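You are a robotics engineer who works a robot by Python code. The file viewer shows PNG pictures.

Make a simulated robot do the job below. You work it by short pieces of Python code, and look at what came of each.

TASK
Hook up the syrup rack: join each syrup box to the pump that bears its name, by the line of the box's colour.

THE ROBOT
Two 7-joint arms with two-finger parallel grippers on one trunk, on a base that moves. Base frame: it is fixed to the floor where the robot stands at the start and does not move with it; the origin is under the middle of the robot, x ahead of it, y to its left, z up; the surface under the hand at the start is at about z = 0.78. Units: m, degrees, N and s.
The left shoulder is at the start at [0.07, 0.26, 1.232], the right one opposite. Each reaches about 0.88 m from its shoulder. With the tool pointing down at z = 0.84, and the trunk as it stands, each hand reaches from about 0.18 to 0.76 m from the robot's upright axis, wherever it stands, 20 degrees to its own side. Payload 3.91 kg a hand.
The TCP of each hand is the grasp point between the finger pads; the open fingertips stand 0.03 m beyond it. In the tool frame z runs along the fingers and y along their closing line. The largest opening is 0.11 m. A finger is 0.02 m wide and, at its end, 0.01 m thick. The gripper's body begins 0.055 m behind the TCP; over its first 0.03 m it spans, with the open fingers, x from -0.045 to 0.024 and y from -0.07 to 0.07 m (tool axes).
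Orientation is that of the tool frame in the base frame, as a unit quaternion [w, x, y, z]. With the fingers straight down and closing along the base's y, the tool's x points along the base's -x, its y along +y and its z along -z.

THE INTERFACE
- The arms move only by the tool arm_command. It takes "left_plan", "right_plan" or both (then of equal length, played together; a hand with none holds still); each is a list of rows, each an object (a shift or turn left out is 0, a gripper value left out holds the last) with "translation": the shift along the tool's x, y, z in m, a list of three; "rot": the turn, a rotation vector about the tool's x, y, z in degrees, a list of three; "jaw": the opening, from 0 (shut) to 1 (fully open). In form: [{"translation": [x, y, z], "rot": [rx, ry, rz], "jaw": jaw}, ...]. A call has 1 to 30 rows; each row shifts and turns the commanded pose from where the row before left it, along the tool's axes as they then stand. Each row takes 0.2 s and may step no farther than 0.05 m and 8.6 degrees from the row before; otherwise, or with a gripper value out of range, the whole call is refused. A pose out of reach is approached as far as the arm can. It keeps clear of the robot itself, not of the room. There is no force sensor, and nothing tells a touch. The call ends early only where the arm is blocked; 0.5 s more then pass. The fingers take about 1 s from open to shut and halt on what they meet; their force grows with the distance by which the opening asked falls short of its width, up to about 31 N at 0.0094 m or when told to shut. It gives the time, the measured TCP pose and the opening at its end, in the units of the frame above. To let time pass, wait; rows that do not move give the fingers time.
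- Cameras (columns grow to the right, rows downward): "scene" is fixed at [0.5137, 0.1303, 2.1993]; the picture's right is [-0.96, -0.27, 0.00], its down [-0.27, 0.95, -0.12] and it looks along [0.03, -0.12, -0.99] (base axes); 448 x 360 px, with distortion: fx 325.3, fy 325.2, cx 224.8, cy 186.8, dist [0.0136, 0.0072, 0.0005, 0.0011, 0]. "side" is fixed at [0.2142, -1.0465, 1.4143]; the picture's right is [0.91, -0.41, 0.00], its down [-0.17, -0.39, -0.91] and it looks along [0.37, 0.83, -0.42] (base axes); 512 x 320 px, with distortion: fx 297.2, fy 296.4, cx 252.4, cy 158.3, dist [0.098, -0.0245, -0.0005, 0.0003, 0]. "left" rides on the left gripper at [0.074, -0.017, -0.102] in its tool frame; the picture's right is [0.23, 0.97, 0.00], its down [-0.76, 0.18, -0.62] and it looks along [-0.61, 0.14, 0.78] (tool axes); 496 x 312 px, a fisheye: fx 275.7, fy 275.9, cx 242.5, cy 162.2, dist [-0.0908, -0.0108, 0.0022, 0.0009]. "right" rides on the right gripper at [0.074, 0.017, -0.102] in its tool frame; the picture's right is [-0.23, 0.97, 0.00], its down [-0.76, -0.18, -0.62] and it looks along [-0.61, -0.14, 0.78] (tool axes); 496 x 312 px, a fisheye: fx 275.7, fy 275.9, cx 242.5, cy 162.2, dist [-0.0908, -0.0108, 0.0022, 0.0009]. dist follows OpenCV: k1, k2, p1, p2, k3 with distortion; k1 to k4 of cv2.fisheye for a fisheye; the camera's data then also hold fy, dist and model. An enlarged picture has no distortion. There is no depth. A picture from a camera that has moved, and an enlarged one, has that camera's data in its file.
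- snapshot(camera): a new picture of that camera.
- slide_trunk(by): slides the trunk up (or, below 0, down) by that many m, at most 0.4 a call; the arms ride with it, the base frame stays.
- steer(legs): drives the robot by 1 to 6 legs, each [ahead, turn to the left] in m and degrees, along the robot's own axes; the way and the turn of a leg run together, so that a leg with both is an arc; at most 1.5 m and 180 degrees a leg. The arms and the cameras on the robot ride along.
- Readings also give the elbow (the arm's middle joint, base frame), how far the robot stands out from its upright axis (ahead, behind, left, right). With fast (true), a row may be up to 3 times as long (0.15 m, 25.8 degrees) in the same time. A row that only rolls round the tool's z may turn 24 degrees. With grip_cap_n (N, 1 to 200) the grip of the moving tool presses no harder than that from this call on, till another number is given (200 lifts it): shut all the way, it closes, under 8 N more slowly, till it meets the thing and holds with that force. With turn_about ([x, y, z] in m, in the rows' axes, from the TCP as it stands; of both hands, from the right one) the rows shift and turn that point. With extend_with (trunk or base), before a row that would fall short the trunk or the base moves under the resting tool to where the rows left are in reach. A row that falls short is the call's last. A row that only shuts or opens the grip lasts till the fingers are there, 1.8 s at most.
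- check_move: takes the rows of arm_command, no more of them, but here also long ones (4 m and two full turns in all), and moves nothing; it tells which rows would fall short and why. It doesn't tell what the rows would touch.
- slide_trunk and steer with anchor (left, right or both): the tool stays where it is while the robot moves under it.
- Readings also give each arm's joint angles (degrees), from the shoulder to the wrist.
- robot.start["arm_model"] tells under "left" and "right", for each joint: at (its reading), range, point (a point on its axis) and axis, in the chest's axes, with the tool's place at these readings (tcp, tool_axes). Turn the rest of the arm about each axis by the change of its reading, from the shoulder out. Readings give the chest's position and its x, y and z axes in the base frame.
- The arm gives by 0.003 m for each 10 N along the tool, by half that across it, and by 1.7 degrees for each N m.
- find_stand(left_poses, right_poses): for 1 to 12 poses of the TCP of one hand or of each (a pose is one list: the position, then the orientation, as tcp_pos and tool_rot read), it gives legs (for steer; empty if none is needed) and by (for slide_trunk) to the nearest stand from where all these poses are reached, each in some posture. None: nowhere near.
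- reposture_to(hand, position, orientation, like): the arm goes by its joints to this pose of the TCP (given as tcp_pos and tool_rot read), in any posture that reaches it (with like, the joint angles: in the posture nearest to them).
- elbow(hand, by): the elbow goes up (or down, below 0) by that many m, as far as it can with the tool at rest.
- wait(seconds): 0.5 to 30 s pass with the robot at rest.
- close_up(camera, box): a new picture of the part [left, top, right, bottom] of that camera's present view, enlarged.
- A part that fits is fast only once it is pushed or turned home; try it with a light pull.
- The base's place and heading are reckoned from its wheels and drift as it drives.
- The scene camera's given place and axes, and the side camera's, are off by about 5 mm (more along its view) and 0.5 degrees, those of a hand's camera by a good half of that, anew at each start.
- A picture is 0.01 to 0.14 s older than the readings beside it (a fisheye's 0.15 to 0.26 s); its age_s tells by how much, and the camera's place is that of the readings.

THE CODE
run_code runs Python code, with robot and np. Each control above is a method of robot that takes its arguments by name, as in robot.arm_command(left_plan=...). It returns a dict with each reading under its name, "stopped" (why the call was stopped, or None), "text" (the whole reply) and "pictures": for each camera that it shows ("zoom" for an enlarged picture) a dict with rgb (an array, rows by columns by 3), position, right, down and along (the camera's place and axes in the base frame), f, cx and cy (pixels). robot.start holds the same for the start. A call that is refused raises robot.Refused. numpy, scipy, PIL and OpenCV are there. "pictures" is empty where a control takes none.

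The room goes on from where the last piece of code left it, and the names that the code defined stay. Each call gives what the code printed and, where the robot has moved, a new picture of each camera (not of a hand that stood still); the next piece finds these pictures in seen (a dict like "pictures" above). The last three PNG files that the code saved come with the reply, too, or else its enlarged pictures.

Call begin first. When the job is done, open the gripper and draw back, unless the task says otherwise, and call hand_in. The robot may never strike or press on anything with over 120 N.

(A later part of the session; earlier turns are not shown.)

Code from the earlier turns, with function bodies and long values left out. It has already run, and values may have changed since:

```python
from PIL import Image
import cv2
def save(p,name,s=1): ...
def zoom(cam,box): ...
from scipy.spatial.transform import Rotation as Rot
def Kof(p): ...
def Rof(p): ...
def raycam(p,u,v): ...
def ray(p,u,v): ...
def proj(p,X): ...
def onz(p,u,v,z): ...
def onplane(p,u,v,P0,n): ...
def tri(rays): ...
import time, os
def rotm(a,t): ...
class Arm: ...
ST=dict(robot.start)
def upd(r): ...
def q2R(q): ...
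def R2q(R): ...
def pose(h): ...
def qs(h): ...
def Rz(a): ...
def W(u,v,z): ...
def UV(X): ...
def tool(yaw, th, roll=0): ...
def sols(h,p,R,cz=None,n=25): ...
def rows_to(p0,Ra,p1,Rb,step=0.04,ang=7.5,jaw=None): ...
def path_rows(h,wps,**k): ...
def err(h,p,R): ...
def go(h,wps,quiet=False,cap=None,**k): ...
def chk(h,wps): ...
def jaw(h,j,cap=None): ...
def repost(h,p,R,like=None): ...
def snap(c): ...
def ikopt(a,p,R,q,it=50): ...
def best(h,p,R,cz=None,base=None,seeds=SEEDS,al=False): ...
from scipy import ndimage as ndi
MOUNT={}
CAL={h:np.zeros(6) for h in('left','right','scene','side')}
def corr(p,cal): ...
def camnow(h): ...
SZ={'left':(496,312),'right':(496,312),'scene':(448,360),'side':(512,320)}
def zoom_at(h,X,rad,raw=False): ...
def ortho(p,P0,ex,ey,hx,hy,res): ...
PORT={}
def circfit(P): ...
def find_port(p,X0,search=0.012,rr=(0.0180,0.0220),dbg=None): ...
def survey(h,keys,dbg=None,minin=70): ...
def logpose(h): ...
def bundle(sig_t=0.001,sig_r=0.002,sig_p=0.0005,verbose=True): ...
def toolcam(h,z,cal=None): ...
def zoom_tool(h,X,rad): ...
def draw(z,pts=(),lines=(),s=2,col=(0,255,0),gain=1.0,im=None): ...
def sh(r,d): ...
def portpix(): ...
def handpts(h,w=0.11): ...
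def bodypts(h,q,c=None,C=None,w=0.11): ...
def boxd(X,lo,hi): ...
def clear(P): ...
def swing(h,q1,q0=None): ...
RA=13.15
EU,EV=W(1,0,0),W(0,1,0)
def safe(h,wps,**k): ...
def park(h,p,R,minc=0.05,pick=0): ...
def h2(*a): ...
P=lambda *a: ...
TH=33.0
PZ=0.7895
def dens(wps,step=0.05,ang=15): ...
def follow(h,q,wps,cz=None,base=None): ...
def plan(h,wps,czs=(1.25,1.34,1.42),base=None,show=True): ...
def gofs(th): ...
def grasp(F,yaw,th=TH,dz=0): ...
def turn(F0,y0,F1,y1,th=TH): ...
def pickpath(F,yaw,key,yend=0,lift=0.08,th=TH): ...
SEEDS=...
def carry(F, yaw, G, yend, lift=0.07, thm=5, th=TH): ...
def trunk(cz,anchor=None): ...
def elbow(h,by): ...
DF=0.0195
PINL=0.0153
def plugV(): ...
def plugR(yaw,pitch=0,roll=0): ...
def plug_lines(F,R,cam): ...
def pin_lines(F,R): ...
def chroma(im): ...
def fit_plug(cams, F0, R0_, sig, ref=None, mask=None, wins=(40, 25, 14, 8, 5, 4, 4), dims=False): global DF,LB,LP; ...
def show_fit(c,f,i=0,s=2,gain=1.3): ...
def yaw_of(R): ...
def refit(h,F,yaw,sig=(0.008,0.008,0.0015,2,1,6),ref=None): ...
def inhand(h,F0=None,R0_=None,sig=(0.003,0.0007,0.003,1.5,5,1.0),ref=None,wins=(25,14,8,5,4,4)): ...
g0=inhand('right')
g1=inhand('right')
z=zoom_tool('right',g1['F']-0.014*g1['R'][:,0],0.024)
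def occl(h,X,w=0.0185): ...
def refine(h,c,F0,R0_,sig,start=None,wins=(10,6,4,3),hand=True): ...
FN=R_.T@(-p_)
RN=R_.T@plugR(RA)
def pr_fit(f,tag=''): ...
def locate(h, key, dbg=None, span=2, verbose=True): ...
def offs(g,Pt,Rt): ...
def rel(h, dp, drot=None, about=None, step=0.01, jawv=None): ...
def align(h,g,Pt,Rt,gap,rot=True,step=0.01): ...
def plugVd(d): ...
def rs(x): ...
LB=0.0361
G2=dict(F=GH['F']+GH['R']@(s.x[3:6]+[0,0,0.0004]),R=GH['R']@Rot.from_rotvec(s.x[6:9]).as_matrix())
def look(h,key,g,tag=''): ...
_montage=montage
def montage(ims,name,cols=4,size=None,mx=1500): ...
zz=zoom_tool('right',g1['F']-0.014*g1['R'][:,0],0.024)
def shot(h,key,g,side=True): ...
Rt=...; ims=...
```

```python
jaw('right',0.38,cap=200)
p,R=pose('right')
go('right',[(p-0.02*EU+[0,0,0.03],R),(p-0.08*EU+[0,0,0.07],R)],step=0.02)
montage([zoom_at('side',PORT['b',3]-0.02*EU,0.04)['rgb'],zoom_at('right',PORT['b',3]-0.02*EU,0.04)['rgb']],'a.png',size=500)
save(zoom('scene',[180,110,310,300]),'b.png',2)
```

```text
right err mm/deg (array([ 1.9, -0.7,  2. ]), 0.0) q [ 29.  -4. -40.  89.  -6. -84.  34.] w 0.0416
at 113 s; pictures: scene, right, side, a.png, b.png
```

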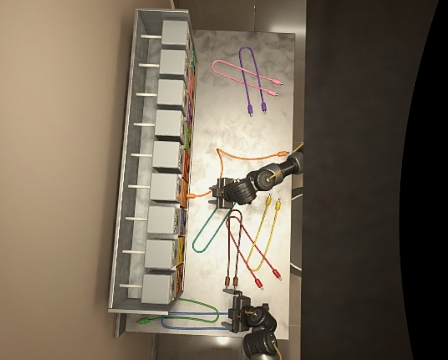

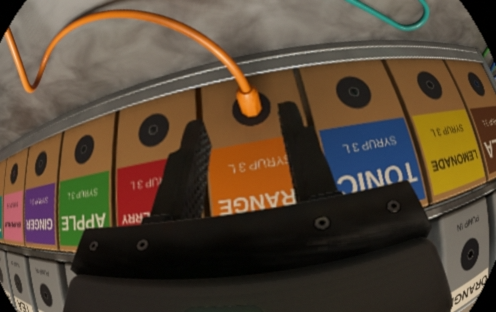

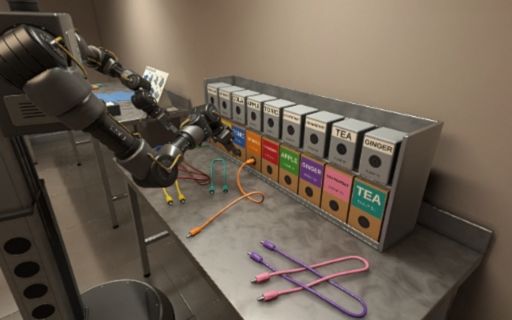

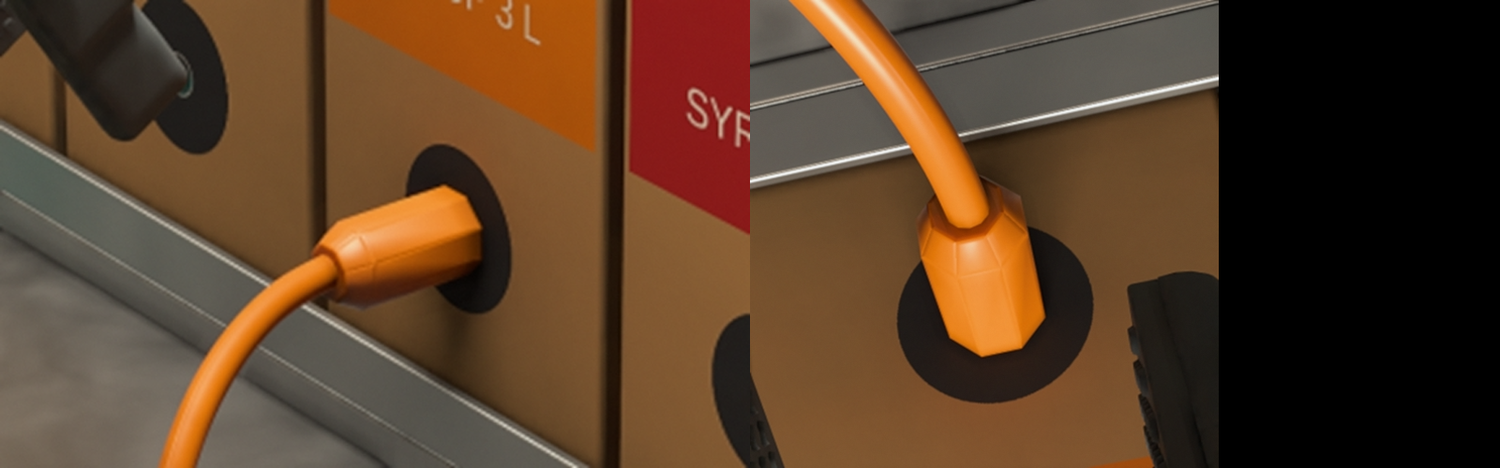

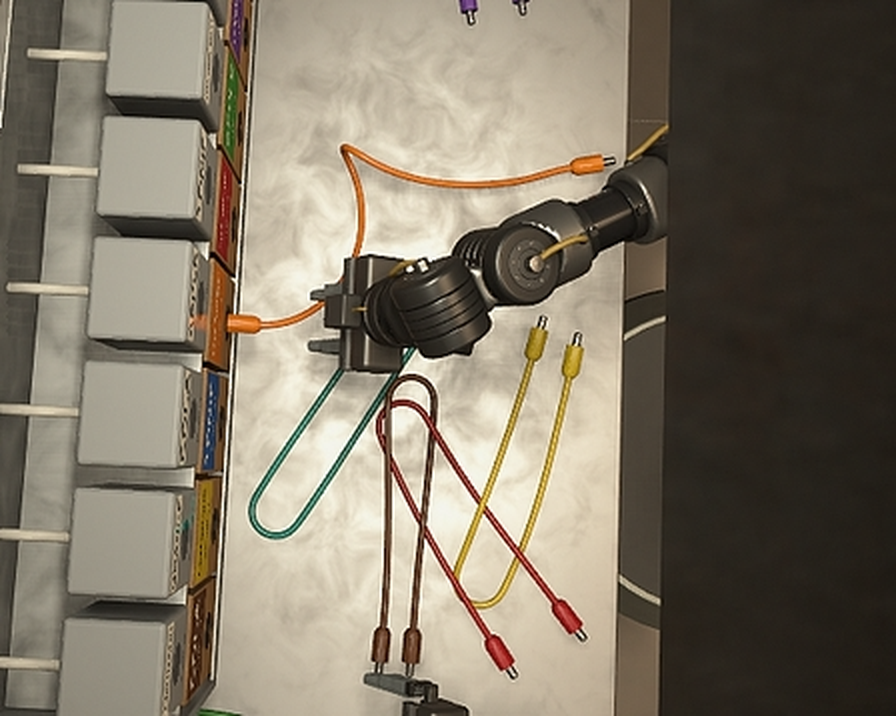

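```python
def topmap(u0,u1,v0,v1,name,res=0.0006,z=0.787,cam='scene',grid=0.1):
    # rectified view of the table: up = towards the rack, left = left
    c=camnow(cam);cs=np.array([W(u,v,z) for u in(u0,u1) for v in(v0,v1)]);uv=proj(c,cs);w,h_=SZ[cam]
    zz=corr(zoom(cam,[max(0,uv[:,0].min()-2),max(0,uv[:,1].min()-2),min(w,uv[:,0].max()+2),min(h_,uv[:,1].max()+2)]),CAL[cam])
    im,xs,ys=ortho(zz,W((u0+u1)/2,(v0+v1)/2,z),-EV,-EU,(v1-v0)/2,(u1-u0)/2,res)
    for v in np.arange(np.ceil(v0/grid-1e-6),np.floor(v1/grid+1e-6)+1)*grid:
        x_=int((v1-v)/res);cv2.putText(im,'%.1f'%v,(x_+2,12),0,0.45,(0,0,255),1,cv2.LINE_AA)
        for u in np.arange(np.ceil(u0/grid-1e-6),np.floor(u1/grid+1e-6)+1)*grid:
            y_=int((u1-u)/res);cv2.drawMarker(im,(x_,y_),(0,0,255),cv2.MARKER_CROSS,7,1);cv2.putText(im,'%.1f'%u,(2,y_-3),0,0.45,(0,0,255),1,cv2.LINE_AA)
    Image.fromarray(im).save(name);return zz
zs=topmap(0.22,0.70,-0.90,-0.40,'a.png')
f=fit_plug([zoom_at('scene',W(0.357,-0.6,PZ),0.06)],W(0.357,-0.6,PZ),plugR(RA+165),[0.01,0.01,0.001,1,1,8]) if False else None
for nm,u,v,yw in(('pinkL',0.335,-0.595,165),('pinkR',0.315,-0.65,165),('purF',0.44,-0.51,92),('purN',0.38,-0.52,92)):
    for hd in(0,15,30):
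        print(nm,hd,[(lambda b:(b[0],b[1][6] if b[0]>0 else None))(best('right',*grasp(W(u,v,PZ),yw),cz=cz,base=(0,0,hd),seeds=SEEDS[:10])) for cz in(1.15,1.25,1.35,1.42)])
for hd in(0,15,30):
    print('box',hd,[[best('right',*grasp(PORT['b',i],0),cz=cz,base=(0,0,hd),seeds=SEEDS[:2])[0] for cz in(1.15,1.25,1.35)] for i in(4,5,6,7,8)])
```

```text
pinkL 0 [(-1, None), (3, np.float64(95.0)), (-1, None), (-1, None)]
pinkL 15 [(-1, None), (9, np.float64(-78.0)), (16, np.float64(-151.0)), (-1, None)]
pinkL 30 [(19, np.float64(-62.0)), (13, np.float64(-76.0)), (25, np.float64(-76.0)), (23, np.float64(137.0))]
pinkR 0 [(-1, None), (8, np.float64(-158.0)), (-1, None), (-1, None)]
pinkR 15 [(-1, None), (4, np.float64(-91.0)), (17, np.float64(126.0)), (-1, None)]
pinkR 30 [(16, np.float64(-70.0)), (13, np.float64(-88.0)), (17, np.float64(107.0)), (-1, None)]
purF 0 [(23, np.float64(5.0)), (25, np.float64(-0.0)), (19, np.float64(-135.0)), (-1, None)]
purF 15 [(21, np.float64(4.0)), (32, np.float64(1.0)), (35, np.float64(2.0)), (-1, None)]
purF 30 [(44, np.float64(17.0)), (46, np.float64(6.0)), (52, np.float64(8.0)), (27, np.float64(23.0))]
purN 0 [(24, np.float64(5.0)), (30, np.float64(-0.0)), (26, np.float64(-2.0)), (-1, None)]
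purN 15 [(18, np.float64(2.0)), (33, np.float64(1.0)), (43, np.float64(-2.0)), (31, np.float64(7.0))]
purN 30 [(40, np.float64(15.0)), (53, np.float64(15.0)), (61, np.float64(9.0)), (40, np.float64(13.0))]
box 0 [[15, 34, 30], [19, 34, 40], [26, 36, 35], [36, 36, -1], [-1, -1, -1]]
box 15 [[16, 30, 45], [16, 39, 50], [17, 44, 53], [37, 47, 43], [34, 36, -1]]
box 30 [[10, 27, 46], [10, 42, 55], [10, 49, 60], [14, 54, 59], [24, 46, 21]]
at 113 s; pictures: a.png
```

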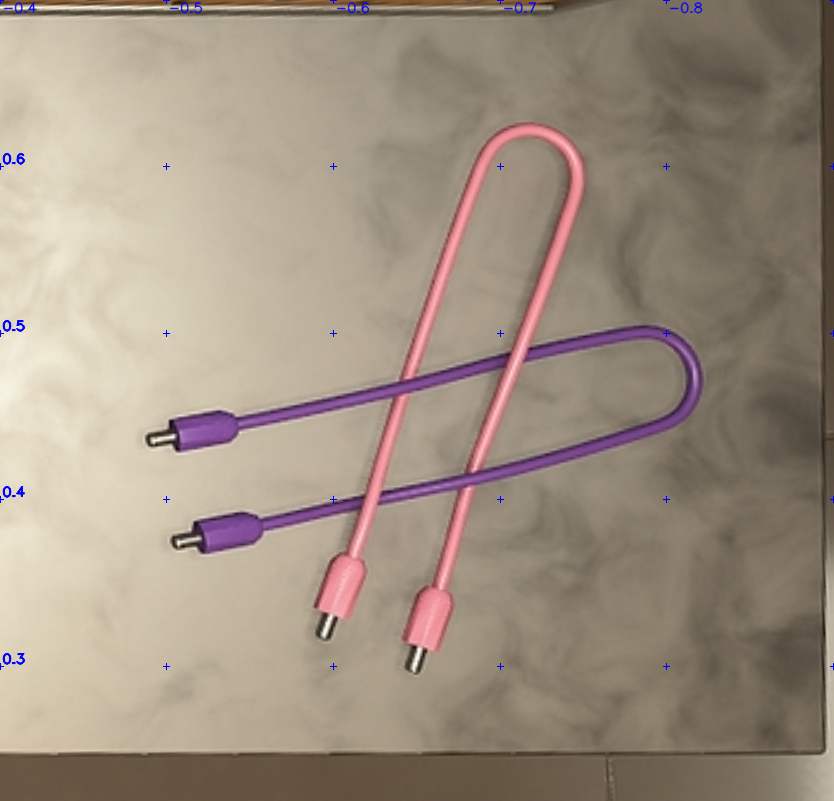

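```python
FACES=[list(range(8)),list(range(16,24))]+[[o+k,o+(k+1)%8,o+8+(k+1)%8,o+8+k] for o in(0,8) for k in range(8)]
def vis_edges(c,F,R,h=None):
    V0=plugV();V=V0@R.T+F;cp=np.array(c['position']);ctr=V.mean(0);E={}
    for f in FACES:
        n=np.cross(V[f[1]]-V[f[0]],V[f[2]]-V[f[1]]);n*=np.sign(n@(V[f[0]]-ctr))/np.linalg.norm(n);d=cp-V[f[0]]
        if n@d/np.linalg.norm(d)>0.0:
            for a,b in zip(f,np.roll(f,-1)):E[min(a,b),max(a,b)]=E.get((min(a,b),max(a,b)),0)+1
    cab=proj(c,np.array([[-LB-t,0,0] for t in np.linspace(0,0.02,21)])@R.T+F);rc=0.0048/np.linalg.norm(F-LB*R[:,0]-cp)*c['f']
    segs=[]
    for (a,b),m in E.items():
        L_=np.linalg.norm(np.diff(proj(c,V[[a,b]]),axis=0));ns=2 if L_<90 else 4
        if L_<12:continue
        for k in range(ns):
            t=0.12+0.76*(k+(np.arange(8)+0.5)/8)/ns;X=V0[a]+(V0[b]-V0[a])*t[:,None];Xw=X@R.T+F;uv=proj(c,Xw)
            if (np.linalg.norm(uv[:,None]-cab[None],axis=2).min(1)<rc*(1.25 if m==1 else 1)).any():continue
            if h and(occl(h,Xw[0]) or occl(h,Xw[-1])):continue
            segs.append((X,m,a,b))
    return segs
def edgefit(c,f0,F0,R0_,sig,h=None,grid=True,fixpitch=False):
    im=np.log(np.ascontiguousarray(c['rgb']).astype(np.float32)+20)
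    segs=vis_edges(c,f0['F'],f0['R'],h);X=np.array([s_[0] for s_ in segs]);sil=np.array([s_[1]==1 for s_ in segs]);front=np.array([s_[3]<8 for s_ in segs])
    ts=np.arange(-24,24.01,0.5);uv0=proj(c,X.reshape(-1,3)@f0['R'].T+f0['F']).reshape(-1,8,2)
    e=uv0[:,-1]-uv0[:,0];Ln=np.linalg.norm(e,axis=1);N=np.c_[e[:,1],-e[:,0]]/Ln[:,None]
    P=uv0[:,:,None,:]+ts[None,None,:,None]*N[:,None,None,:]
    pr=np.array([ndi.map_coordinates(im[...,b],[P[...,1],P[...,0]],order=1,mode='nearest').mean(1) for b in range(3)])
    st=np.linalg.norm(ndi.gaussian_filter1d(pr,2,axis=2,order=1),axis=0)*2
    rd=np.linalg.norm(ndi.gaussian_filter1d(pr,4,axis=2,order=2),axis=0)*8
    rsp=np.where(sil[:,None],st,np.maximum(ndi.gaussian_filter1d(st,2.5,axis=1),rd))
    rsp=rsp/(np.percentile(rsp,50,axis=1)[:,None]*2+rsp.max(1)[:,None]*0.5+0.006);rsp=np.sqrt(rsp)
    wt=np.sqrt(Ln/20)*np.where(front,3,np.where(sil,1.0,0.7));M=X.mean(1);q0=proj(c,M@f0['R'].T+f0['F']);sg=np.r_[sig[:3],np.radians(sig[3:])];ar=np.arange(len(segs))
    piv=np.array([0,0,DF/2]);Pw=f0['F']+f0['R']@piv;Rc=Rof(c);rayd=(Pw-c['position']);rayd/=np.linalg.norm(rayd)
    def pos(x):
        R=f0['R']@Rot.from_rotvec(np.radians(x[3:])).as_matrix();return Pw+(rayd*x[0]+Rc[:,0]*x[1]+Rc[:,1]*x[2])*1e-3-R@piv,R
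    def score(x,rs_):
        F,R=pos(x);o=((proj(c,M@R.T+F)-q0)*N).sum(1);v=ndi.map_coordinates(rs_,[ar,(o+24)*2],order=1,mode='nearest')
        pe=np.r_[R0_.T@(F-F0),Rot.from_matrix(R0_.T@R).as_rotvec()]/sg
        return -(wt@v)+0.25*(pe@pe)
    from scipy.optimize import minimize
    r1=ndi.gaussian_filter1d(rsp,2.5,axis=1)
    G=[(score(np.array([d,0,0,0,p_,y_]),r1),d,p_,y_) for d in np.arange(-7,5.1,1.0) for p_ in([0] if fixpitch else np.arange(-3,3.1,0.5)) for y_ in(-0.6,0,0.6)]
    G.sort();bs=None
    for g in G[:3]:
        x=np.array([g[1],0,0,0,g[2],g[3]])
        for rs_ in(r1,rsp):
            s_=minimize(score,x,args=(rs_,),method='Nelder-Mead',options=dict(initial_simplex=np.vstack([x,x+np.diag([.6,.1,.1,.6,.3,.3])]),xatol=0.02,fatol=0.005,maxfev=350));x=s_.x
        if bs is None or s_.fun<bs.fun:bs=s_
    F,R=pos(bs.x)
    return dict(F=F,R=R,x=np.r_[R0_.T@(F-F0)*1000,np.degrees(Rot.from_matrix(R0_.T@R).as_rotvec())].round(2),n=len(segs),N=0,rms=round(-bs.fun/wt.sum(),2),Q=[np.zeros((0,2))],z=c)
def pr_fit(f,tag=''):
    tip=f['F']+PINL*f['R'][:,0];mid=f['F']-0.014*f['R'][:,0]
    print(tag,f['x'],f['n'],f['rms'],'tip',(RN.T@tip*1000).round(1),'mid',(RN.T@mid*1000).round(1))
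print('ref tip',(RN.T@(G2['F']+PINL*G2['R'][:,0])*1000).round(1),(RN.T@(G2['F']-0.014*G2['R'][:,0])*1000).round(1))
ims=[];t=time.time()
for zz in(g0['z'],g1['z'],z):
    f=refine('right',zz,FN,RN,[0.004,0.001,0.004,2,6,1.5],start=g1,wins=(16,12,8,5,3,3));pr_fit(f,'old')
    f=edgefit(zz,f,FN,RN,[0.004,0.001,0.004,1,5,1.0],h='right');pr_fit(f,'new');ims.append(show_fit(zz,f,s=1.3))
montage(ims,'a.png');print(time.time()-t)
```

```text
ref tip [ 42.7  -0.8 -19.9] [ 13.4  -0.5 -20. ]
old [ 0.36 -0.74  0.62  0.53  0.35 -0.95] 86 0.54 tip [ 44.3  -1.  -20.9] mid [ 15.   -0.5 -20.7]
new [-2.28 -0.34  1.63  0.69  0.07 -0.2 ] 61 0.87 tip [ 41.7  -0.4 -19.8] mid [ 12.4  -0.3 -19.8]
old [-1.95 -0.32  1.48  0.82 -0.23 -0.1 ] 145 0.44 tip [ 42.   -0.4 -19.9] mid [ 12.7  -0.3 -20. ]
new [-3.45 -0.08  1.99  1.    0.83 -0.29] 61 0.83 tip [ 40.5  -0.2 -19.7] mid [ 11.2  -0.  -19.2]
old [ 1.14 -0.85  0.26  0.84 -1.21  0.16] 112 0.6 tip [ 45.1  -0.8 -20.8] mid [ 15.8  -0.9 -21.5]
new [ 3.17 -1.14 -0.52  0.95 -0.96  0.5 ] 59 0.81 tip [ 47.1  -1.  -21.7] mid [ 17.8  -1.3 -22.2]
4.069221496582031
at 113 s; pictures: a.png
```

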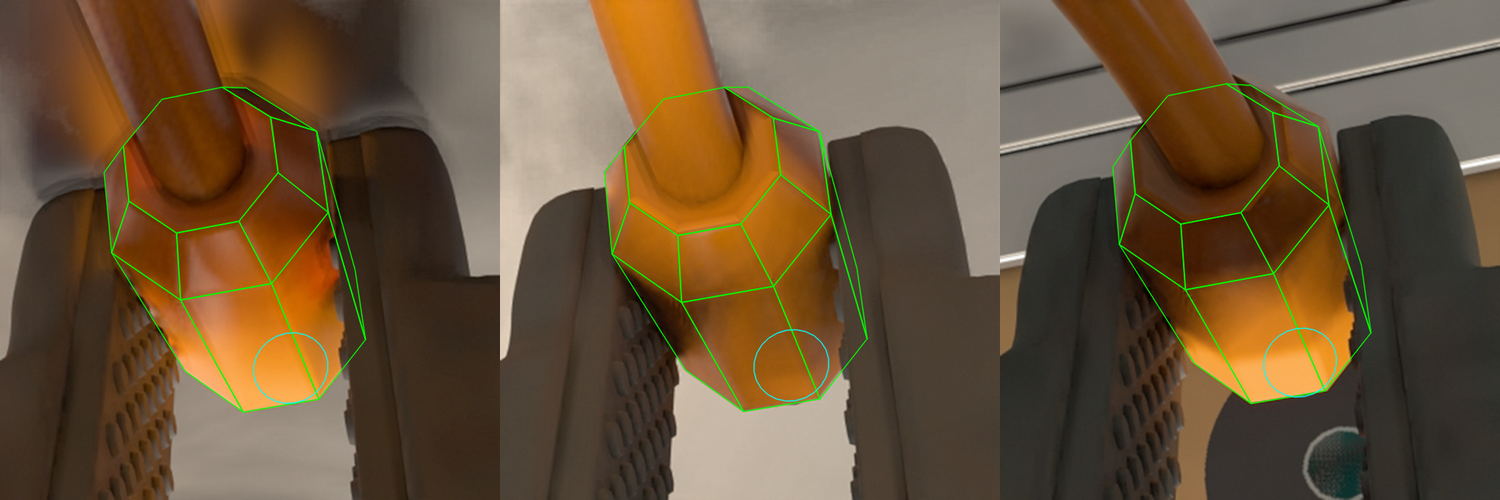

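```python
f=edgefit(z,G2,FN,RN,[0.004,0.001,0.004,1,5,1.0],h='right');pr_fit(f,'from ref')
im=draw(z,lines=[s_[0]@G2['R'].T+G2['F'] for s_ in vis_edges(z,G2['F'],G2['R'],'right')],s=2,gain=1.8)
im2=draw(z,lines=[s_[0]@f['R'].T+f['F'] for s_ in vis_edges(z,f['F'],f['R'],'right')],s=2,gain=1.8)
montage([im[100:850,150:800],im2[100:850,150:800]],'a.png')
```

```text
from ref [ 3.15 -1.12 -0.48  0.94 -1.03  0.5 ] 64 0.81 tip [ 47.1  -1.  -21.6] mid [ 17.8  -1.2 -22.2]
at 113 s; pictures: a.png
```

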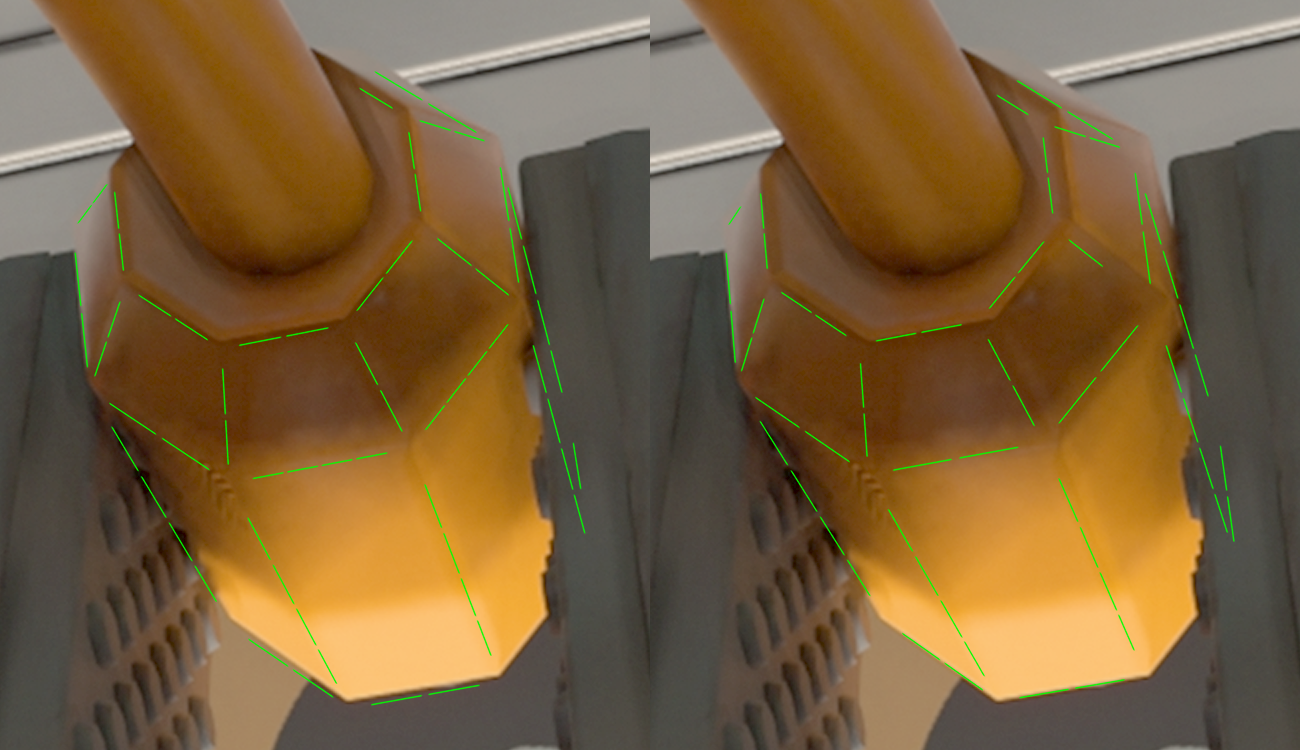

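```python
_T=np.linspace(0.3,1.0,71)[:,None]
def occl(h,X,w=0.0185):
    c=MOUNT[h][0];sg=1 if h=='right' else -1;P=c+_T*(X-c)
    return bool(((sg*P[:,1]>w/2-0.0013)&(np.abs(P[:,0])<0.0112)&(P[:,2]<0.029)).any())
ims=[]
for zz in(g0['z'],g1['z'],z):
    f=refine('right',zz,FN,RN,[0.004,0.001,0.004,2,6,1.5],start=g1,wins=(16,12,8,5,3,3));pr_fit(f,'old')
    f=edgefit(zz,f,FN,RN,[0.003,0.001,0.003,1,5,0.7],h='right');pr_fit(f,'new');ims.append(draw(zz,lines=[s_[0]@f['R'].T+f['F'] for s_ in vis_edges(zz,f['F'],f['R'],'right')],s=2,gain=1.5)[100:870,150:800])
montage(ims,'a.png')
```

```text
old [ 0.25 -0.72  0.67  0.49  0.27 -0.91] 78 0.53 tip [ 44.2  -1.  -20.8] mid [ 14.9  -0.5 -20.7]
new [-2.34 -0.32  1.66  0.55  0.06 -0.2 ] 50 0.93 tip [ 41.6  -0.4 -19.8] mid [ 12.3  -0.3 -19.8]
old [-2.01 -0.31  1.5   0.86 -0.19 -0.09] 135 0.39 tip [ 41.9  -0.3 -19.9] mid [ 12.6  -0.3 -20. ]
new [-2.89 -0.14  1.79  0.68  0.44 -0.12] 53 0.87 tip [ 41.1  -0.2 -19.8] mid [ 11.8  -0.1 -19.5]
old [-1.51 -0.51  1.2   1.14 -0.19 -0.38] 102 0.43 tip [ 42.4  -0.6 -20.2] mid [ 13.1  -0.4 -20.3]
new [-2.45 -0.36  1.58  0.74  0.12 -0.43] 53 0.88 tip [ 41.5  -0.5 -19.9] mid [ 12.2  -0.3 -19.8]
at 113 s; pictures: a.png
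```

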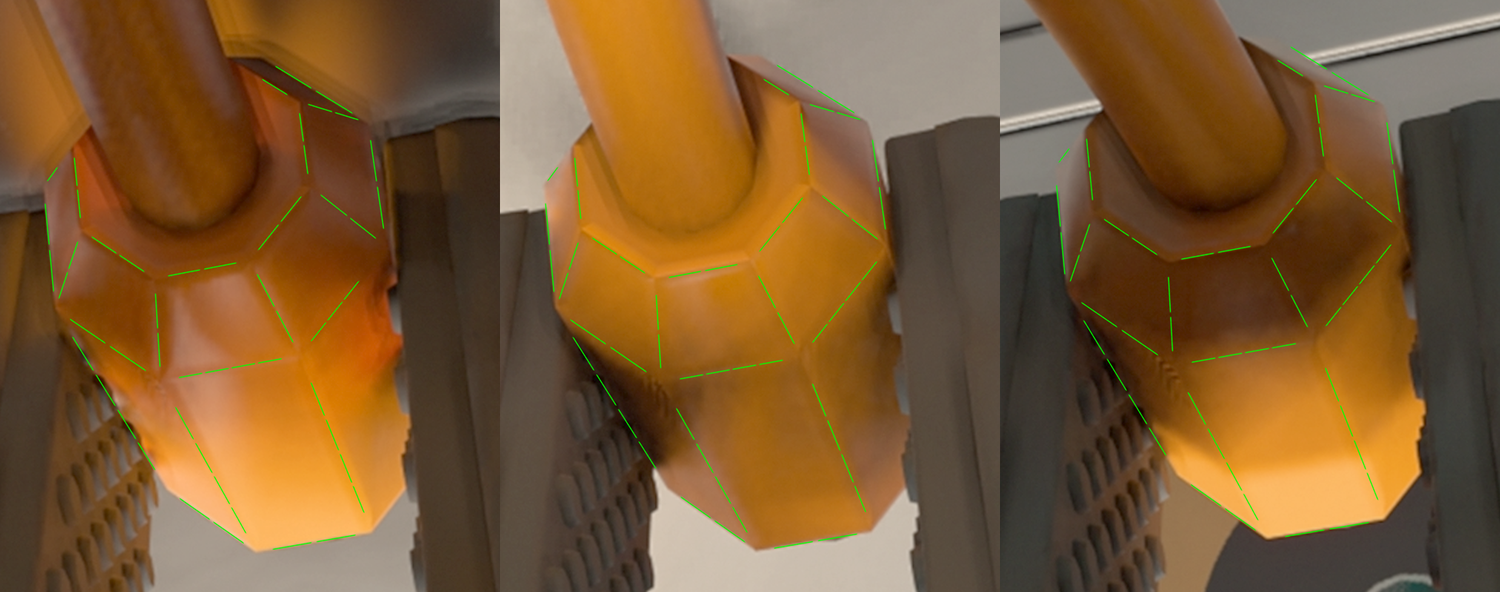

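```python
TB=[np.eye(3),np.zeros(3)];RAW=dict(ST)
def upd(r):
    for k,v in r.items():
        if k!='pictures':RAW[k]=v
    ST.update(RAW)
    for k in('left_tcp_pos','right_tcp_pos','left_elbow','right_elbow','chest position'):ST[k]=TB[0]@np.array(RAW[k],float)+TB[1]
    for k in('left_tool_rot','right_tool_rot'):ST[k]=R2q(TB[0]@q2R(RAW[k]))
    ST['chest axes']=(TB[0]@np.array(RAW['chest axes']).T).T
    return r
def zoom(cam,box):
    z=dict(robot.close_up(camera=cam,box=[int(b) for b in box])['pictures']['zoom'])
    if cam in('left','right'):
        z['position']=TB[0]@z['position']+TB[1]
        for k in('right','down','along'):z[k]=TB[0]@z[k]
    return z
def repost(h,p,R,like=None):
    kw=dict(hand=h,position=[float(x) for x in TB[0].T@(p-TB[1])],orientation=R2q(TB[0].T@R))
    if like is not None: kw['like']=[float(x) for x in like]
    r=upd(robot.reposture_to(**kw));print('repost',r['stopped'],err(h,p,R),qs(h).round());return r
def worldcam(h,t):
    p,R=pose(h);zc=dict(t);zc['position']=p+R@t['position'];zc['right'],zc['down'],zc['along']=(R@Rof(t)).T;return zc
def segimg(c,f,h=None,s=1,gain=1.4):return draw(c,lines=[s_[0]@f['R'].T+f['F'] for s_ in vis_edges(c,f['F'],f['R'],h)],s=s,gain=gain)
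def tablefit(h,F,yaw,wide=False,pitch=0,roll=0,sig=None,ref=None):
    R=plugR(RA+yaw,pitch,roll);z=worldcam(h,toolcam(h,zoom_at(h,F-0.014*R[:,0],0.042 if wide else 0.03,raw=True)))
    sig=sig or [0.008,0.008,0.002,5,1.5,6]
    f=fit_plug([z],F,R,sig,ref=ref,wins=(70,45,25,14,8,5,4) if wide else(35,22,14,8,5,4))
    f2=edgefit(z,f,F,R,sig);yw=yaw+(yaw_of(f2['R'])-yaw+180)%360-180
    f2['yaw']=yw;f2['pitch']=np.degrees(np.arcsin(f2['R'][2,0]));f2['roll']=np.degrees(np.arctan2(f2['R'][2,1],f2['R'][2,2]));f2['im']=segimg(z,f2)
    print('  table',f['n'],f['N'],f2['rms'],UV(f2['F']),'yaw %.1f pitch %.1f roll %.1f'%(yw,f2['pitch'],f2['roll']));return f2
HELD={}
def handfit(h,prior=None,sig=(0.003,0.001,0.002,1,4,0.7)):
    F0,R0_=(FN,RN) if prior is None else(prior['F'],prior['R'])
    z=zoom_tool(h,FN-0.014*RN[:,0],0.024)
    f=refine(h,z,F0,R0_,list(sig),wins=(22,14,8,5,3))
    f=edgefit(z,f,F0,R0_,list(sig),h=h);f['im']=segimg(z,f,h)
    tip=f['F']+PINL*f['R'][:,0];a=RN.T@f['R'][:,0]
    print('  hand',f['rms'],'tip',(RN.T@tip*1000).round(1),'mid',(RN.T@(f['F']-0.014*f['R'][:,0])*1000).round(1),'yaw,pitch',np.degrees([a[1],a[2]]).round(1),'w',ST[h+'_gripper_width']);return f
def gpose(f,dz=0,flat=True):
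    F=f['F'].copy()
    if flat:F[2]=0.5*(F[2]+PZ);return grasp(F,f['yaw'],TH,dz)
    Rp=plugR(RA+f['yaw'],f['pitch']);return F-Rp@RN.T@FN+[0,0,dz],Rp@RN.T
def descend(h,f,flat=True,name='a.png'):
    ims=[f['im']];kw={} if flat else dict(sig=[0.005,0.005,0.003,10,4,5])
    for dz,st in((0.015,0.02),(0,0.008)):
        if not safe(h,[gpose(f,dz,flat)],step=st,quiet=True):return None
        F=f['F'].copy()
        if flat:F[2]=PZ
        f=tablefit(h,F,f['yaw'],pitch=0 if flat else f['pitch'],roll=f['roll'],**kw);ims.append(f['im'])
    p,R=pose(h);f['Ft']=R.T@(f['F']-p);f['Rt']=R.T@f['R'];print('  plug off nominal mm',(RN.T@(f['Ft']-FN)*1000).round(1));f['ims']=ims
    return f
def close(h,f,name='a.png'):
    w=jaw(h,0.0,cap=200);F0=f['Ft'].copy();F0[1]=0;a=RN.T@f['Rt'][:,0]
    g=handfit(h,dict(F=F0,R=RN@plugR(0,np.degrees(np.arcsin(a[2])))));HELD[h]=g
    montage(f['ims']+[g['im']],name,size=400);return g
# plan purple near plug
FP=W(0.377,-0.520,PZ);yp=99
trunk(1.30)
print(best('right',*grasp(FP,yp,TH,0.05),al=True),qs('right'))
w_=[(W(0.50,-0.22,0.95),tool(0,30)),(W(0.45,-0.45,0.93),tool(30,25)),grasp(FP,yp,TH,0.05),grasp(FP,yp),grasp(W(0.20,-0.60,0.84),yp+10),(W(0.25,-0.70,0.95),tool(80,35)),(W(0.42,-0.76,1.1),tool(20,60)),(W(0.45,-0.76,1.3),tool(-20,80))]
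print(chk('right',w_))
```

```text
trunk None [ 0.0006 -0.0006  1.3002] [-0.809, 0.131]
[(27, array([  78.,   46., -120.,   56.,  -57.,   46.,   -8.])), (1, array([ 78.,  26., 146.,  39.,  83.,  31.,  94.]))] [ 28.9  -3.6 -40.7  88.6  -3.9 -83.6  32.9]
every row is in reach
at 115 s; pictures: scene, right, left, side
```

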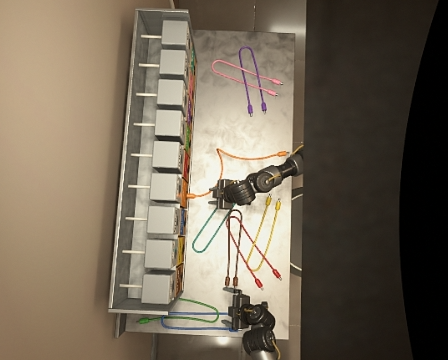

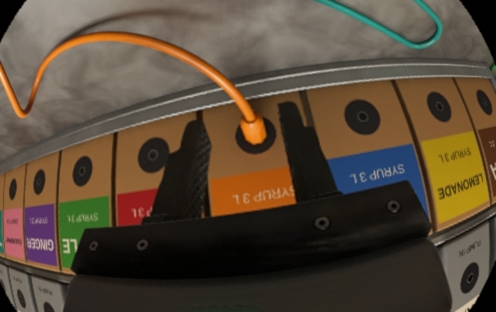

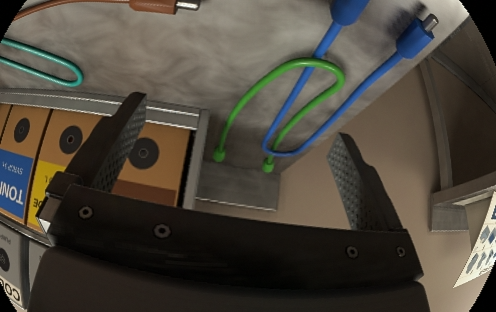

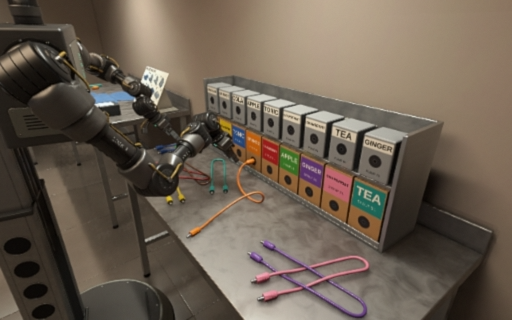

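```python
def trunk(cz,anchor=None):
    d=cz-ST['chest position'][2]
    if abs(d)<0.004:return True
    for h in('left','right'):
        if anchor in(h,'both'):continue
        P=bodypts(h,qs(h));P[:,2]+=d;c=clear(P)
        if d<0 and(c[1]<0.04 or c[0]<0.01):print('trunk refused',h,c);return False
    kw=dict(by=float(d))
    if anchor:kw['anchor']=anchor
    r=upd(robot.slide_trunk(**kw));print('trunk',r['stopped'],ST['chest position'].round(3));return not r['stopped']
safe('left',[(W(0.45,0.42,1.08),tool(0,70))])
safe('right',w_[:3])
f=tablefit('right',FP,yp,wide=True);montage([f['im']],'a.png')
```

```text
left err mm/deg (array([ 0.7,  3.8, -0.5]), 0.51) q [-53.  41.  46. 144. -18. -37.  68.] w 0.1099
right err mm/deg (array([ 1.3, -2.7, -1.2]), 0.5) q [  75.   45. -114.   50.  -64.   45.  -15.] w 0.0416
  table 96 112 0.99 [ 0.3772 -0.5304  0.7902] yaw 102.8 pitch -0.8 roll -2.8
at 124 s; pictures: scene, right, left, side, a.png
```

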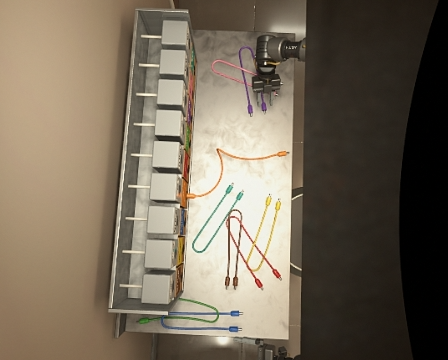

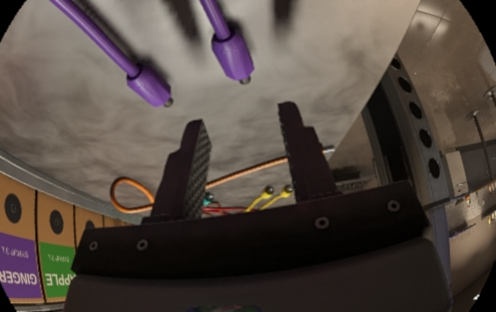

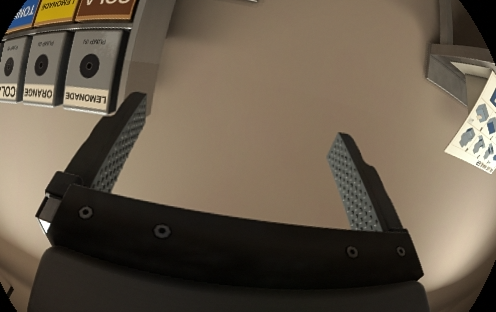

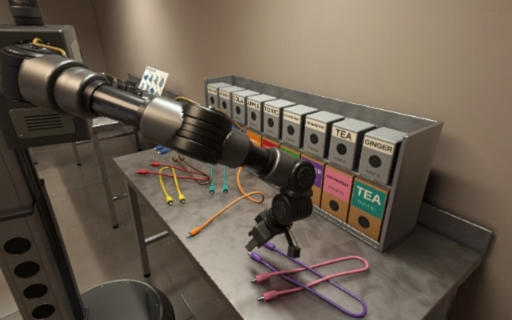

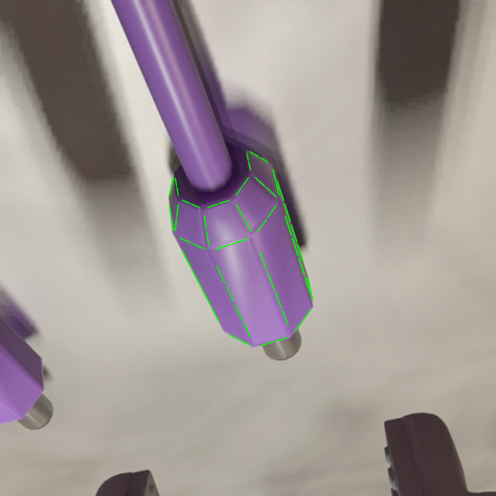

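```python
f=descend('right',f)
g=close('right',f)
F=f['F']
safe('right',[grasp(F+[0,0,0.02],f['yaw']),grasp(W(0.28,-0.55,0.83),110),grasp(W(0.20,-0.62,0.84),115)],step=0.015)
save(zoom('side',[220,200,400,320]),'b.png',2)
```

```text
table 122 132 1.01 [ 0.3782 -0.528   0.7891] yaw 100.8 pitch -0.2 roll -2.4
  table 103 133 0.99 [ 0.3788 -0.5273  0.789 ] yaw 100.5 pitch -0.1 roll -2.7
  plug off nominal mm [ 0.5 -0.5 -2.2]
  hand 0.89 tip [ 45.   -0.  -21.2] mid [ 15.7  -0.2 -21.4] yaw,pitch [0.3 0.2] w 0.0183
right err mm/deg (array([-0.8,  0.9,  0.7]), 0.18) q [  77.   60. -127.   56.  -68.   45.  -44.] w 0.0183
at 131 s; pictures: scene, right, side, a.png, b.png
```

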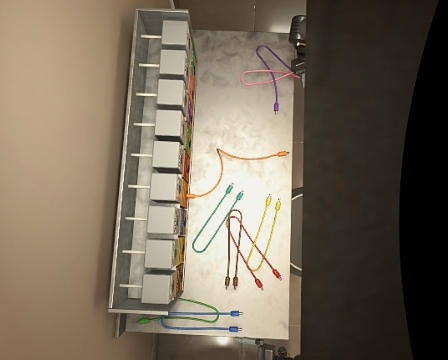

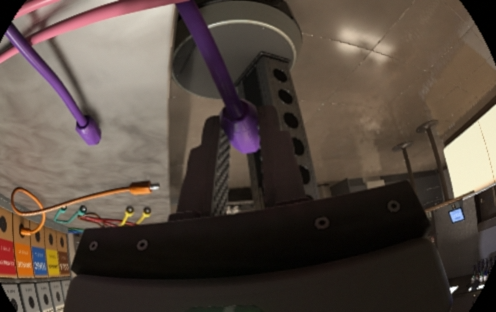

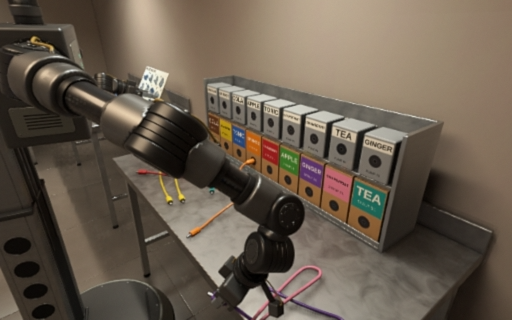

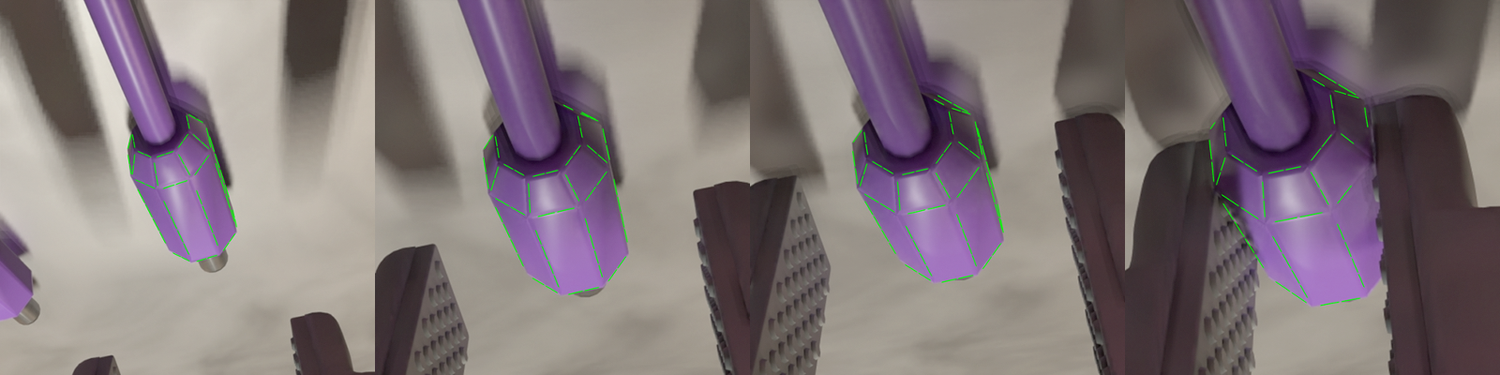

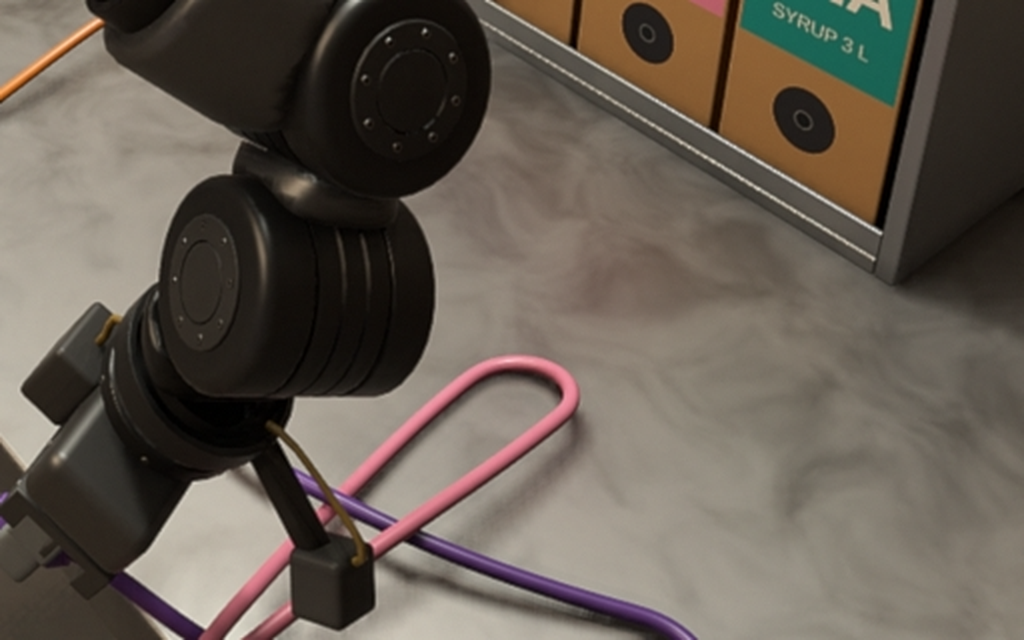

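```python
save(zoom('scene',[232,25,312,120]),'a.png',2)
p=snap('right');save(p,'b.png',2)
save(zoom('side',[200,250,360,320]),'c.png',2)
```

```text
at 131 s; pictures: a.png, b.png, c.png
```

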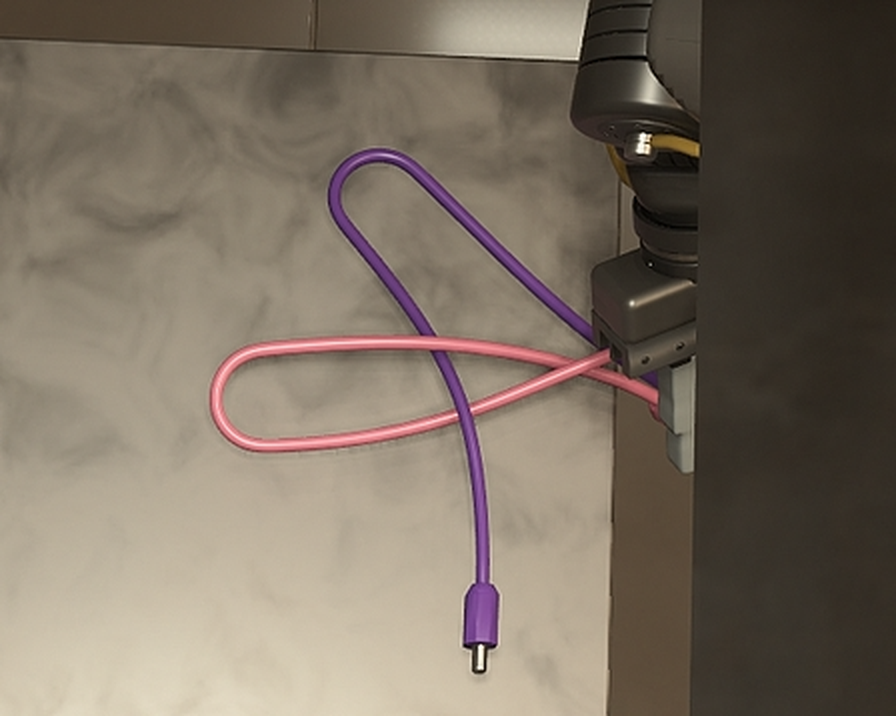

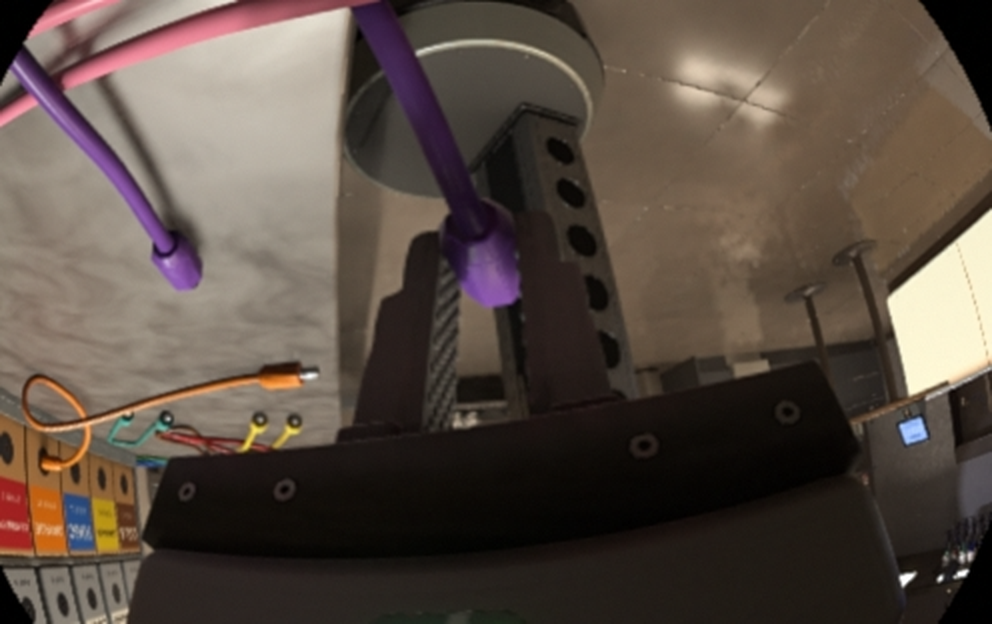

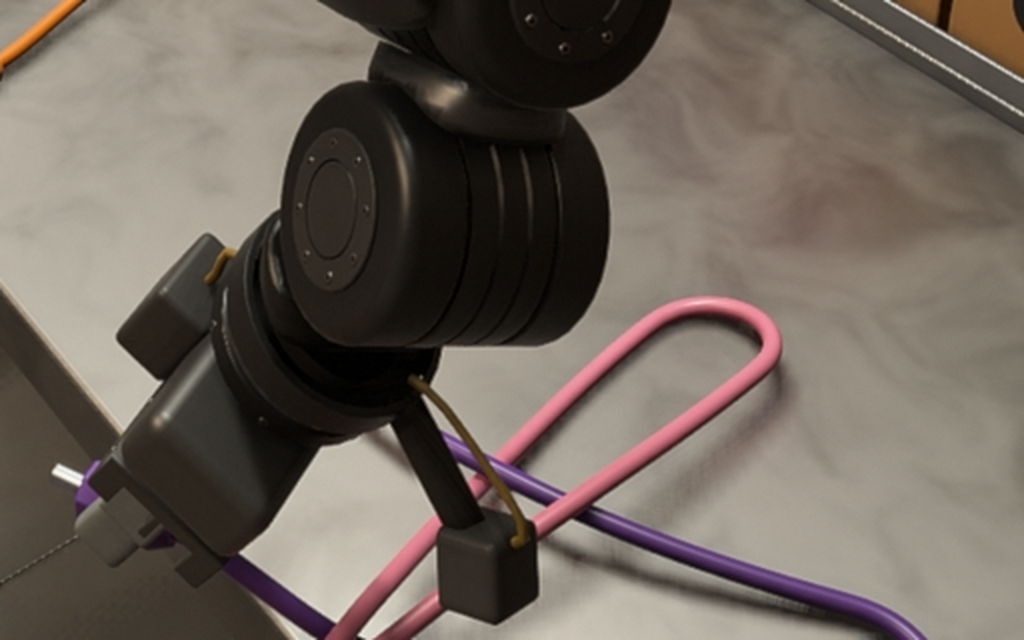

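```python
safe('right',[grasp(W(0.30,-0.57,0.835),110),grasp(W(0.42,-0.54,0.835),95)],step=0.015)
save(zoom('scene',[200,25,312,130]),'a.png',2)
save(zoom('side',[220,200,400,320]),'c.png',2)
```

```text
right err mm/deg (array([ 0.9,  1. , -0.3]), 0.21) q [  74.   33. -128.   27.  -61.   64.  -15.] w 0.0183
at 135 s; pictures: scene, right, side, a.png, c.png
```

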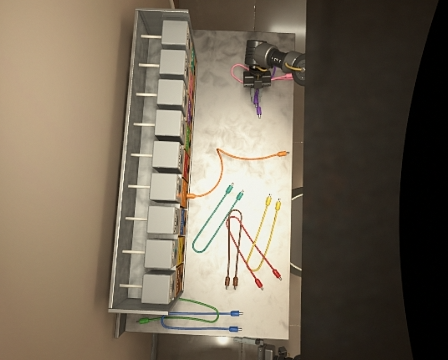

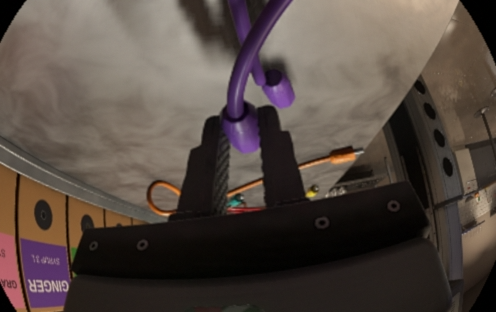

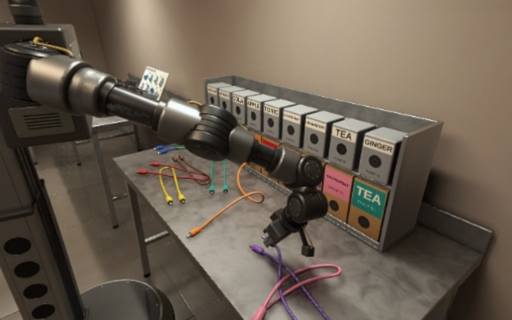

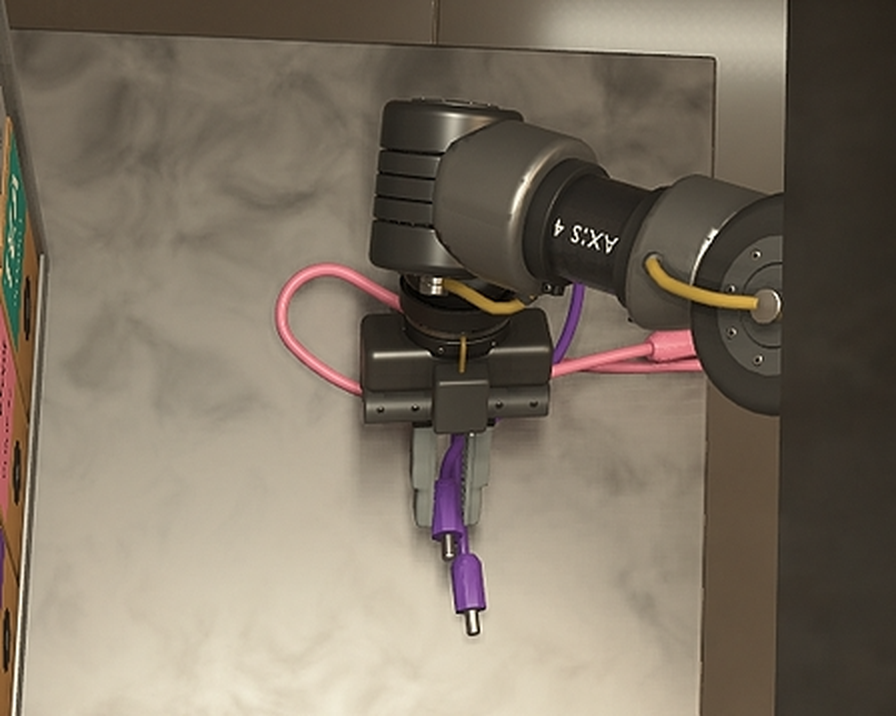

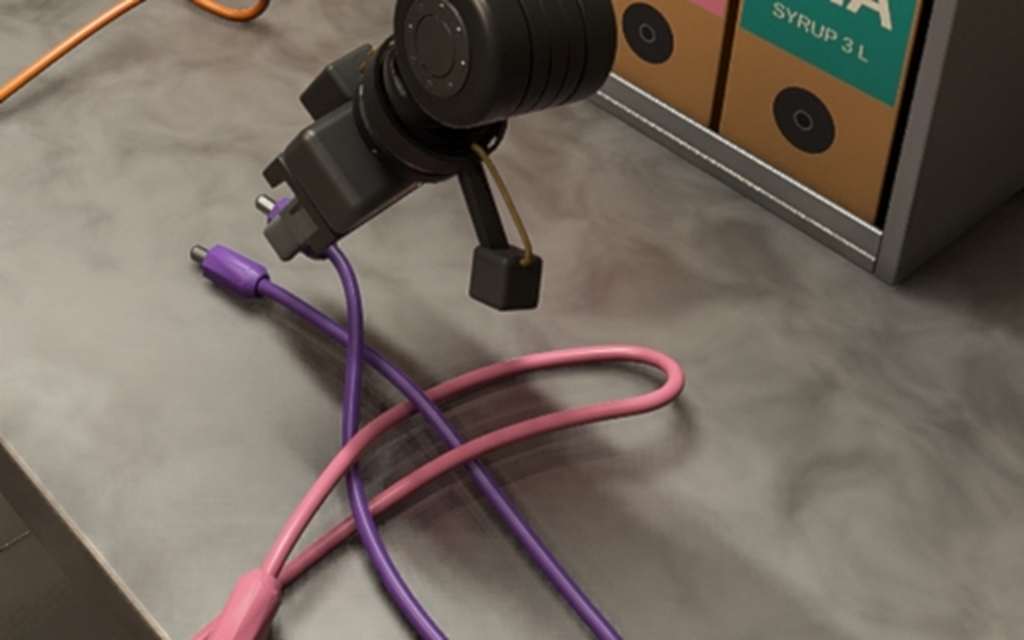

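```python
safe('right',[grasp(W(0.52,-0.50,0.85),55),grasp(W(0.60,-0.46,0.86),15),grasp(PORT['b',6]-0.055*EU,0)],step=0.015)
save(zoom('scene',[185,25,312,140]),'a.png',2)
save(zoom('side',[200,170,400,320]),'c.png',2)
```

```text
right err mm/deg (array([ 0. , -1.4, -0.1]), 0.07) q [ 52.  33. -54.  67. -48. -33.  77.] w 0.0183
at 139 s; pictures: scene, right, side, a.png, c.png
```

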